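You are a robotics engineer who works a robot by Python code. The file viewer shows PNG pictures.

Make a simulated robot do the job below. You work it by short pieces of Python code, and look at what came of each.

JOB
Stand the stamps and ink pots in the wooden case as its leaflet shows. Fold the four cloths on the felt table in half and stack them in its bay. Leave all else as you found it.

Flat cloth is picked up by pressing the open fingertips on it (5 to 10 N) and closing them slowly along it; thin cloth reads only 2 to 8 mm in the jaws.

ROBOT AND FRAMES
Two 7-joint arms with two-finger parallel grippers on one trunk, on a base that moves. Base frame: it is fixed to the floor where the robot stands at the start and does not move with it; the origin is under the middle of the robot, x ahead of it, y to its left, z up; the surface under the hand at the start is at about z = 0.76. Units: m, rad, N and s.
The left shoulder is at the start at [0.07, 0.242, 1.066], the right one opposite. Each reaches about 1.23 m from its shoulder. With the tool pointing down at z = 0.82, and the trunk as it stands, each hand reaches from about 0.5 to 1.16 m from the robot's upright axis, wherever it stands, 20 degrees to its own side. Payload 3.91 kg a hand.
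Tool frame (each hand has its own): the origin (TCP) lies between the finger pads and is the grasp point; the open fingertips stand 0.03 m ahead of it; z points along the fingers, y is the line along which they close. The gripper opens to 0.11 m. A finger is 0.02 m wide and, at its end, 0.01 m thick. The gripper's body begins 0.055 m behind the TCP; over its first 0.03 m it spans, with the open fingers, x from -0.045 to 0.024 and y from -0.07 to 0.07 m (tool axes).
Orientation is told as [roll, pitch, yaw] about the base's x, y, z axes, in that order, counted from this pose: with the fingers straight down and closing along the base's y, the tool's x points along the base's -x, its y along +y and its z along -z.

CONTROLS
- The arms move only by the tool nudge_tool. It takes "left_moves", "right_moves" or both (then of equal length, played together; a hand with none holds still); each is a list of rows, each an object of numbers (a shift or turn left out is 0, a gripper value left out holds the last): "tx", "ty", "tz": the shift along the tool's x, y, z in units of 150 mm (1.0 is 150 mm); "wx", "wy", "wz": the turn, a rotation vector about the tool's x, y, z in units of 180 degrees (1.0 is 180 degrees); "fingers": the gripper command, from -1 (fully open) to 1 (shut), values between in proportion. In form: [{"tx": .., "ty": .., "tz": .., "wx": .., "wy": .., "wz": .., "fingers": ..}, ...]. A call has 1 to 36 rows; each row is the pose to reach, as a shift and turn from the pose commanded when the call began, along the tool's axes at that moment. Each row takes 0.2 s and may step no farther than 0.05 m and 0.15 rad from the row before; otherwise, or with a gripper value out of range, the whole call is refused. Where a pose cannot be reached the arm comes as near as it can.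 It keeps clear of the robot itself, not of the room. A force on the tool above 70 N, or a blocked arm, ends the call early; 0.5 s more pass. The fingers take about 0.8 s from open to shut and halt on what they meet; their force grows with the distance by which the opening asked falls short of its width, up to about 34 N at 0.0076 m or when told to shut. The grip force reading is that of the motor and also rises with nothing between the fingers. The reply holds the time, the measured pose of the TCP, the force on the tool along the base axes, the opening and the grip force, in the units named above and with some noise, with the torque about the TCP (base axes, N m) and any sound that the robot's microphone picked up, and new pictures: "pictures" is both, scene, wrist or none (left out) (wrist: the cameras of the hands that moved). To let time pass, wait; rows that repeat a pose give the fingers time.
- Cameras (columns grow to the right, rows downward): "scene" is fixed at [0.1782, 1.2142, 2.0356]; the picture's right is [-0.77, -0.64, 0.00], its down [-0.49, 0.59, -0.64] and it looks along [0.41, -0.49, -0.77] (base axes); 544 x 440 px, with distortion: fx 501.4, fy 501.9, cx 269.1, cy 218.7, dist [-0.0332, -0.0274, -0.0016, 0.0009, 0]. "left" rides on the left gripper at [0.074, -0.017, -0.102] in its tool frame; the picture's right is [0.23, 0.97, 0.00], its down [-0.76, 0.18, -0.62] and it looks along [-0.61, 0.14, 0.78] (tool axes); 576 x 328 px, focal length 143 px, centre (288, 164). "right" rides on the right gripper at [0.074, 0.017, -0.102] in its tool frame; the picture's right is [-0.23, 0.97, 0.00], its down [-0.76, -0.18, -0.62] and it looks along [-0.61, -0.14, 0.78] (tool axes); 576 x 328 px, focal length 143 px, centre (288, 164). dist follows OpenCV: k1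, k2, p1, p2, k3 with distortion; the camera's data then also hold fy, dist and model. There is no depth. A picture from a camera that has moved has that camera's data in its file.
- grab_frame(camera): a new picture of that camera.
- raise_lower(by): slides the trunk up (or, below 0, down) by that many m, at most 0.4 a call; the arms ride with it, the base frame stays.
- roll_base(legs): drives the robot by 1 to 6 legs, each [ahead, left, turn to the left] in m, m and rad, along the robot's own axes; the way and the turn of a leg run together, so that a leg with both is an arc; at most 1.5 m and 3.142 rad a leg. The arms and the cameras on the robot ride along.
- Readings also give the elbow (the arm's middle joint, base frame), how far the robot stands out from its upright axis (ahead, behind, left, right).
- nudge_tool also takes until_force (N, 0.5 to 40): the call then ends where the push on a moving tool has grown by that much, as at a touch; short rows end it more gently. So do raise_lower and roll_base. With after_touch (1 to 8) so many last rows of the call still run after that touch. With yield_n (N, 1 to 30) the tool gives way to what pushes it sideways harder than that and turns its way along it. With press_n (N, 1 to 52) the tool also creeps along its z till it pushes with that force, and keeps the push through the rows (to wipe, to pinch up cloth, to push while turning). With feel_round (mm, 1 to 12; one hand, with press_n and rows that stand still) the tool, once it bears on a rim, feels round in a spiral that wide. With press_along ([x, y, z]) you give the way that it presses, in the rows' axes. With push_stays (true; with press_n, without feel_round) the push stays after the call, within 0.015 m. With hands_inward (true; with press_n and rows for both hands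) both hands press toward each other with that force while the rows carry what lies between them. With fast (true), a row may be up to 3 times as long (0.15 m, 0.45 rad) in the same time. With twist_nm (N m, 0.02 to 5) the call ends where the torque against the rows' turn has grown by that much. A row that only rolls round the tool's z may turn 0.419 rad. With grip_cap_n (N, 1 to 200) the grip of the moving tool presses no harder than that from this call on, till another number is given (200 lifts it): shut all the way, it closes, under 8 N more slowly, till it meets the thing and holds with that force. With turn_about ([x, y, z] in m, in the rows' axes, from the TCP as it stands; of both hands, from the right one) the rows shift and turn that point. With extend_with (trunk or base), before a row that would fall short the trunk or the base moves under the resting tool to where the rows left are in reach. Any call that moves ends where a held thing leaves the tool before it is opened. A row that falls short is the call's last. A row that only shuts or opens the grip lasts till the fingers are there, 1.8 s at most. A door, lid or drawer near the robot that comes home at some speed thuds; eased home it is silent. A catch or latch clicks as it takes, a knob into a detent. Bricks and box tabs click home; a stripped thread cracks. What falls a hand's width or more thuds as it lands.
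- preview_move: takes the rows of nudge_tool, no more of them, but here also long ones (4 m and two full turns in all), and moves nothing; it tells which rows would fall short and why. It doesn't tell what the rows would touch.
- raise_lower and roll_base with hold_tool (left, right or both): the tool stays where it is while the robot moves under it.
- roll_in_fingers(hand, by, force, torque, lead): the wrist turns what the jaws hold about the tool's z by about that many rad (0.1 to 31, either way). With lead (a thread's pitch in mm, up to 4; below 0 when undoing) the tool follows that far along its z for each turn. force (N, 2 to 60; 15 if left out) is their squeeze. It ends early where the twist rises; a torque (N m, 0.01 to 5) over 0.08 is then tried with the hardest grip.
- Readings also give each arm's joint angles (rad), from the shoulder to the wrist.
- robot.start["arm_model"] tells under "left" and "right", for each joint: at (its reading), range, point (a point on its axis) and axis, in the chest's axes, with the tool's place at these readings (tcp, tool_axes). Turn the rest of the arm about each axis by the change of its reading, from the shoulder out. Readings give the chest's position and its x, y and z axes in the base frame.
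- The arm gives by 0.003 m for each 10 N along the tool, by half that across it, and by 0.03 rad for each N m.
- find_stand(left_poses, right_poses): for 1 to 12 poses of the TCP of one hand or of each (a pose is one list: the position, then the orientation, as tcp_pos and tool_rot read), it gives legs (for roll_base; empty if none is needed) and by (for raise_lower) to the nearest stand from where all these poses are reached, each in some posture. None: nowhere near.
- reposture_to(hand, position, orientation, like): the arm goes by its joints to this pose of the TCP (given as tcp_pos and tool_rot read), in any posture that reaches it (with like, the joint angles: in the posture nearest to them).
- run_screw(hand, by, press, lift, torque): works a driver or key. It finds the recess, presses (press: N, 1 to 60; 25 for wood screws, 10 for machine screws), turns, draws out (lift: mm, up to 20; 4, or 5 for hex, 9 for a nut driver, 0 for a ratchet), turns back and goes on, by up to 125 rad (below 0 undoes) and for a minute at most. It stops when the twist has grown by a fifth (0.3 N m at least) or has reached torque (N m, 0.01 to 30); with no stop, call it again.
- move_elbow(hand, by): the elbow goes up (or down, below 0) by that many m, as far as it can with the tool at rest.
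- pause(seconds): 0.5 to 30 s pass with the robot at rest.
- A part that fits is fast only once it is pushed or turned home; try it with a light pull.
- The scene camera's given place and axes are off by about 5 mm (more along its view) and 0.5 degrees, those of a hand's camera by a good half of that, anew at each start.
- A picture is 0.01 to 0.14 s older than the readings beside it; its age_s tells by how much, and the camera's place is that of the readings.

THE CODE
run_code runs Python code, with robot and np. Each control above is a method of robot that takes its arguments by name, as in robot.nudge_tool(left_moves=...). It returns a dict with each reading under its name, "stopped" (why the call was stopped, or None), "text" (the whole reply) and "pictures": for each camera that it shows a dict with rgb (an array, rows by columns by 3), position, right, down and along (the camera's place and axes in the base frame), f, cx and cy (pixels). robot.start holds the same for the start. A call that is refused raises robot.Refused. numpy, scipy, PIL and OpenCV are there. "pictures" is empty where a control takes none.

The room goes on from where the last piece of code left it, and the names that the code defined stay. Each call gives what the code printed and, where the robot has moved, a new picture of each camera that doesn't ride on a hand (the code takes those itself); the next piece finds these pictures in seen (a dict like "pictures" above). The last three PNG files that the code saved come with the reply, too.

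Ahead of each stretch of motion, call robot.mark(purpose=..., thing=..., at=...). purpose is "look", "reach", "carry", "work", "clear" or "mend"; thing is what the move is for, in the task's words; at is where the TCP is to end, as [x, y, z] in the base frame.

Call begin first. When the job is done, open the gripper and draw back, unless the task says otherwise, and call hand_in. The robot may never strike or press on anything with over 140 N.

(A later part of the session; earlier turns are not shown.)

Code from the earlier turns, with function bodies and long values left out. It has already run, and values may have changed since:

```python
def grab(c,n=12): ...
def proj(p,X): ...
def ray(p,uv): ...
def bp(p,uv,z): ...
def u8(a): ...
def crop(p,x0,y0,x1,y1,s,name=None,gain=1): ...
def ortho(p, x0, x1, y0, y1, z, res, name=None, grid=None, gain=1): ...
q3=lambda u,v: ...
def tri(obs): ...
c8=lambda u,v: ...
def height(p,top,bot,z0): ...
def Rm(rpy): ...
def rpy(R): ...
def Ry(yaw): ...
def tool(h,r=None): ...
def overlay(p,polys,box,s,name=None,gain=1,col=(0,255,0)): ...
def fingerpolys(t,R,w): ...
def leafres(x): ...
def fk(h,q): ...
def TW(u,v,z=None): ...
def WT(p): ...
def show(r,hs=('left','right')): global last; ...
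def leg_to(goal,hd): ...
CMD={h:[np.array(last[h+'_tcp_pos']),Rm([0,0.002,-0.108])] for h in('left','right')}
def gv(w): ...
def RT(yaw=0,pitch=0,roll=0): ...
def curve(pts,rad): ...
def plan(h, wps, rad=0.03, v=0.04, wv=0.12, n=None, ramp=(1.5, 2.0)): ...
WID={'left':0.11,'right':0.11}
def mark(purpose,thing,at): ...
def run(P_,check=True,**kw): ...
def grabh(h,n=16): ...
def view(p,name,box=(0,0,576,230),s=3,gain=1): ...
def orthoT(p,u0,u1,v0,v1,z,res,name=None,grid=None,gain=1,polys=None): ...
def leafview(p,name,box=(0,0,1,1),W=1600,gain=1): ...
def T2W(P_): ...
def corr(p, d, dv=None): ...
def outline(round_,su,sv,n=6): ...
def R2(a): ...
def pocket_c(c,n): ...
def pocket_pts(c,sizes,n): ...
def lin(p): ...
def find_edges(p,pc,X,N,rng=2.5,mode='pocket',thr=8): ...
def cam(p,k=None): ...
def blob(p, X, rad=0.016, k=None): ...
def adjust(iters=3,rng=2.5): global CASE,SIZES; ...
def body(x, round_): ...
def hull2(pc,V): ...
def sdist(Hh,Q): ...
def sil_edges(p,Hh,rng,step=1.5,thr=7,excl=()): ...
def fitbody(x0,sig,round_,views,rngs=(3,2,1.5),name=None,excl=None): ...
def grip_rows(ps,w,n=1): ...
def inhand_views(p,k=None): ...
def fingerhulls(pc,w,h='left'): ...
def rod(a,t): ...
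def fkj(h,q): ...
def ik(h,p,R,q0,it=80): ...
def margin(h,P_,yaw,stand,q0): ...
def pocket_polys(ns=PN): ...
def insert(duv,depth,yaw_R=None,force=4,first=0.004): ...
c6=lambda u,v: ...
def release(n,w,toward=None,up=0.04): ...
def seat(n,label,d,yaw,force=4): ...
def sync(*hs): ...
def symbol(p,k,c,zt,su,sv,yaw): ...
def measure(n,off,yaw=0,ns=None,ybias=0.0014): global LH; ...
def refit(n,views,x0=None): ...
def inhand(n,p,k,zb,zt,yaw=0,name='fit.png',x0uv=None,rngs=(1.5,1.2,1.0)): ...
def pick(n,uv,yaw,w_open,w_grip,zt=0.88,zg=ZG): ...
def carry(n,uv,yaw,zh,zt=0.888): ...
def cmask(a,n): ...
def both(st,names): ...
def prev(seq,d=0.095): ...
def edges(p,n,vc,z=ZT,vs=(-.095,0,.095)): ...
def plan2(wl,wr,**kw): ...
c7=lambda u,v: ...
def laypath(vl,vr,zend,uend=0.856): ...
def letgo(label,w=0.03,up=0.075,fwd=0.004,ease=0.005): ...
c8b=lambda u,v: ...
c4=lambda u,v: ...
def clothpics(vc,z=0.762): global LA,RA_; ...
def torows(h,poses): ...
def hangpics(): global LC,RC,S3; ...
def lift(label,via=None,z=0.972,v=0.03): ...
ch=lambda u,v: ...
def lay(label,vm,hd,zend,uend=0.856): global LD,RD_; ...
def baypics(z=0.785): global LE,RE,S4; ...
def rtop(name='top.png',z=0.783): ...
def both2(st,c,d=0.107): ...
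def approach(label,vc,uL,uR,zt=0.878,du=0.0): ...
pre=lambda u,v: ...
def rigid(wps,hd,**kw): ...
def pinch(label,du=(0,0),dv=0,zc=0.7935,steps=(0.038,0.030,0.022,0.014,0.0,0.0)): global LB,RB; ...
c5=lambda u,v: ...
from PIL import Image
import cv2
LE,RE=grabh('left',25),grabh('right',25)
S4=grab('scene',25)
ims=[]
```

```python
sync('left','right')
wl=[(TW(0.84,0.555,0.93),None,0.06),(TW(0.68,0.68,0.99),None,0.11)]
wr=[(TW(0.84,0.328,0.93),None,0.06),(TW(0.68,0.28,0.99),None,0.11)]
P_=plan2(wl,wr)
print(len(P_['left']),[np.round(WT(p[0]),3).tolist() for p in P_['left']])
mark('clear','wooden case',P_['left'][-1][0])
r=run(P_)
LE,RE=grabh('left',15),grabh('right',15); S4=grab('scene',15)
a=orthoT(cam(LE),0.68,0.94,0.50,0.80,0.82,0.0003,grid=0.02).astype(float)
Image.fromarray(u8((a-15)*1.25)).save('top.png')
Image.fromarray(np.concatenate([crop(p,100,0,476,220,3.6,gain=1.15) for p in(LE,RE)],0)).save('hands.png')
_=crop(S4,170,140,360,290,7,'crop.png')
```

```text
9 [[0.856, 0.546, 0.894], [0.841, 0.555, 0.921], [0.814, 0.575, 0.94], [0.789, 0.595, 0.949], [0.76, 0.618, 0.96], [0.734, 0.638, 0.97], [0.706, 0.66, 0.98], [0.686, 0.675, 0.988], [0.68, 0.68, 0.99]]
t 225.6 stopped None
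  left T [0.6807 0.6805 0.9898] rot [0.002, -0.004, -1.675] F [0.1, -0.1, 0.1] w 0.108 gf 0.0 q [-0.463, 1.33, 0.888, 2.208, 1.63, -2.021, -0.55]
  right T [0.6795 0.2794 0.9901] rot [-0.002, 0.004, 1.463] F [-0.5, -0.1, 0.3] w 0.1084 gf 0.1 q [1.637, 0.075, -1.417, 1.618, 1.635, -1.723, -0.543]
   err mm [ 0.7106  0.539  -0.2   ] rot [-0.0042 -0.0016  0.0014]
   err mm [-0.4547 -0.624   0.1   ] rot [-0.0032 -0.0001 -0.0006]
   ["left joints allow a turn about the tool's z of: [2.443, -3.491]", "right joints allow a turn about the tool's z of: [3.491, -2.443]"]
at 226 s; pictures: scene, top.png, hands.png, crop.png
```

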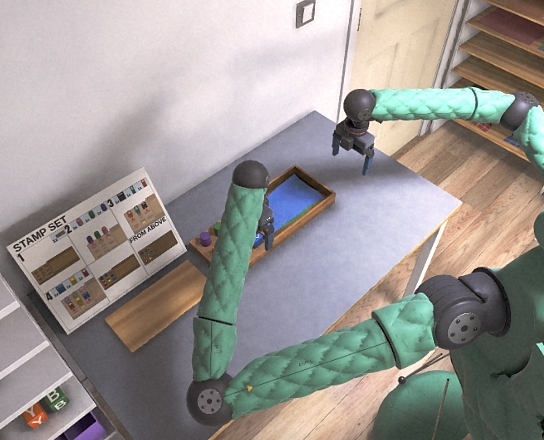

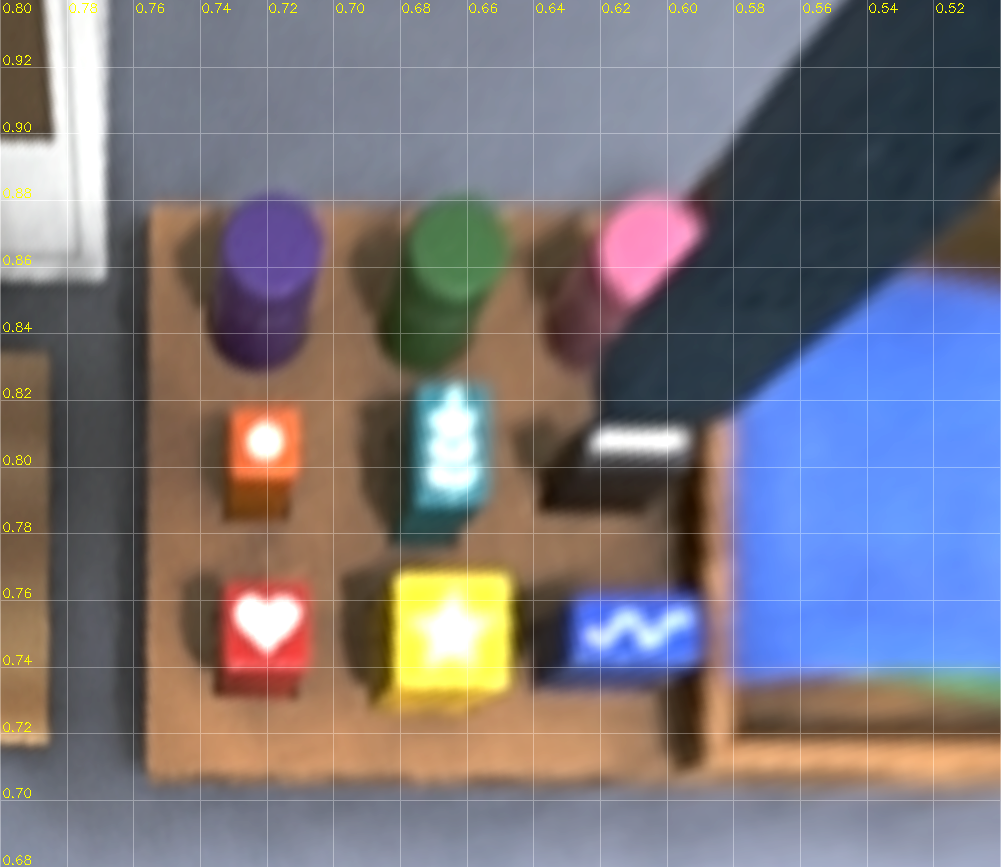

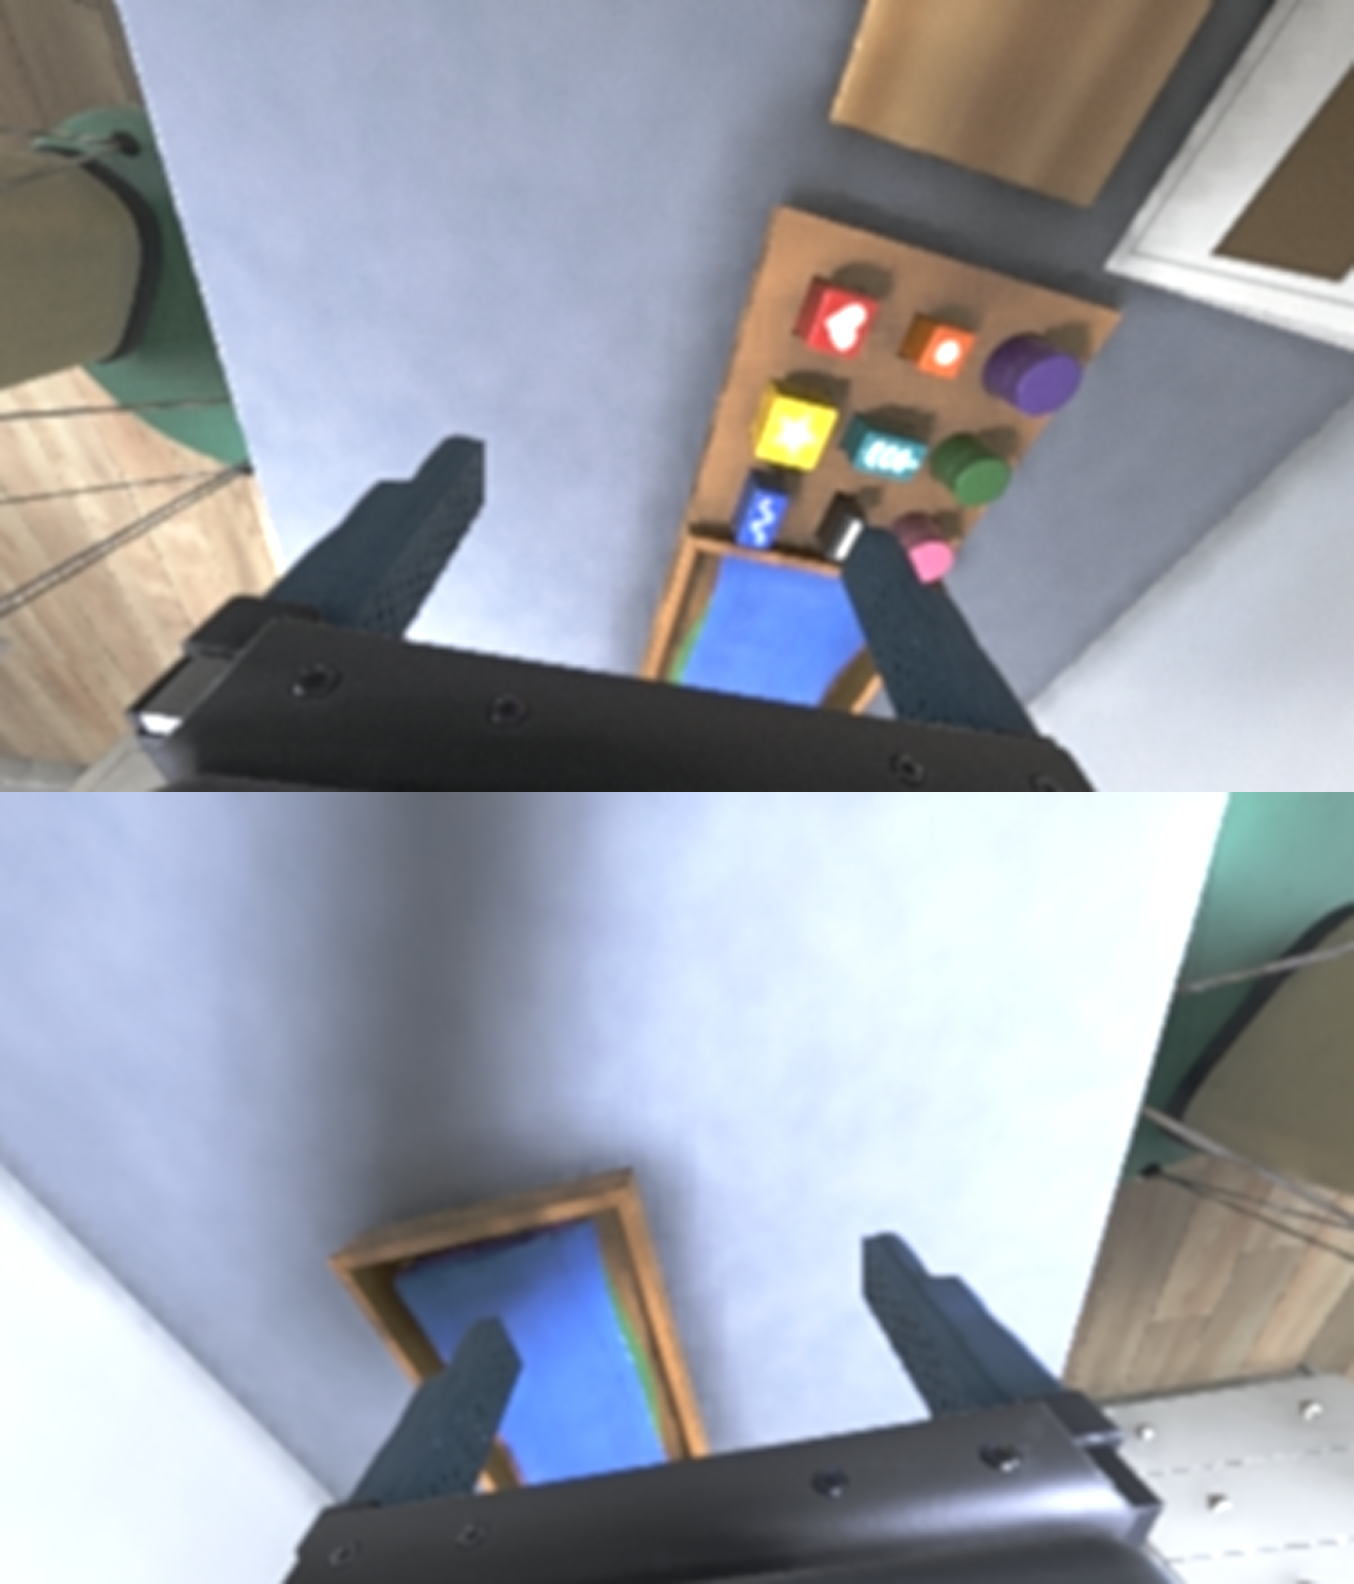

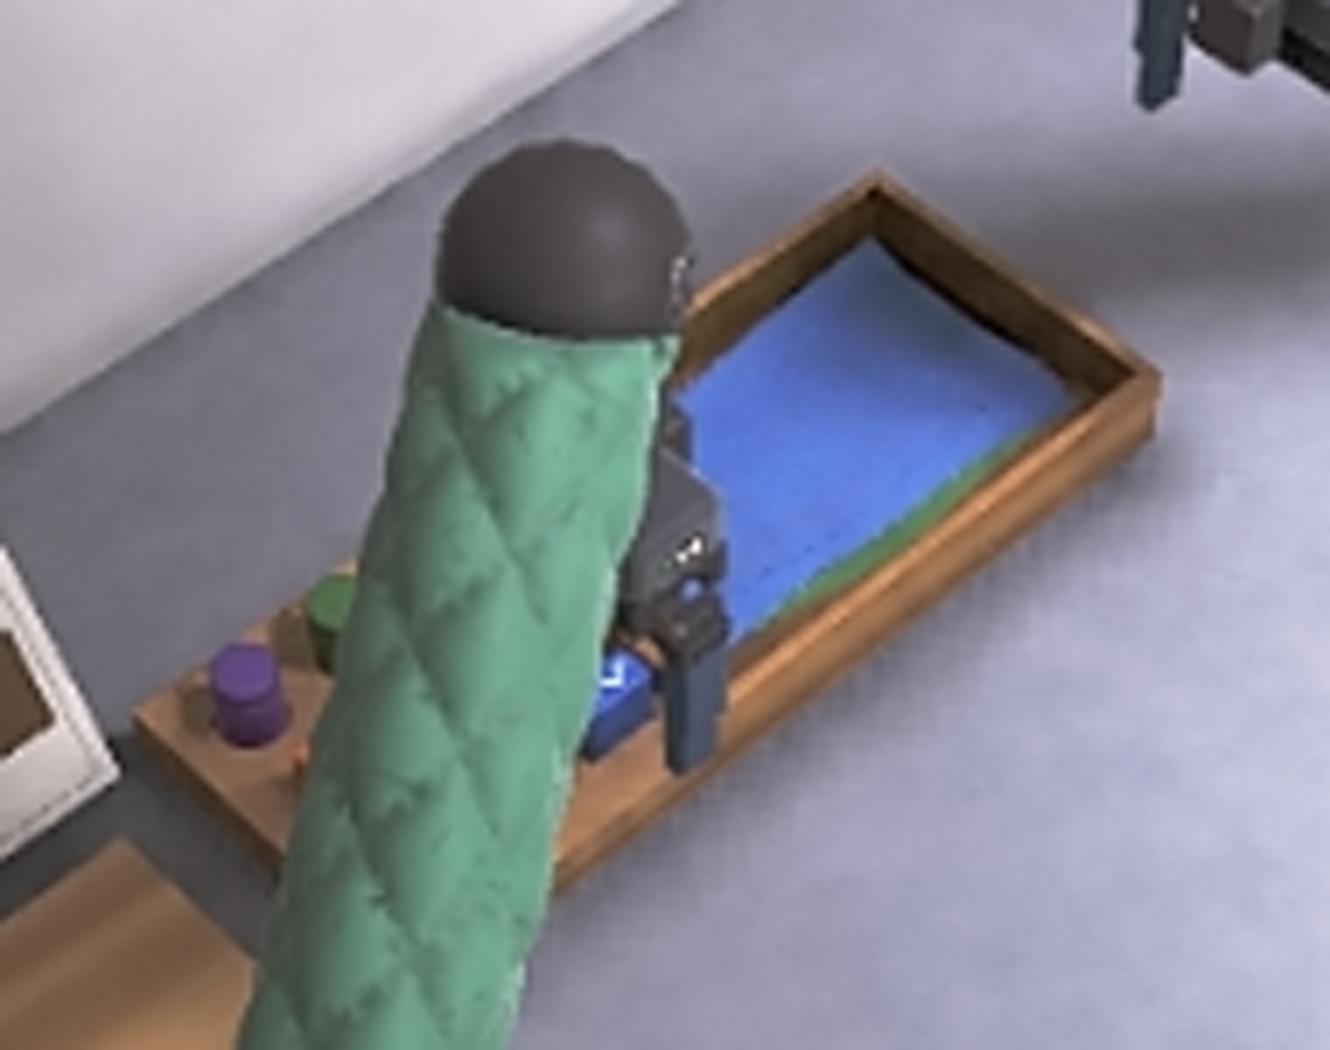

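Request:
hand_in()

```text
Handed in.
```

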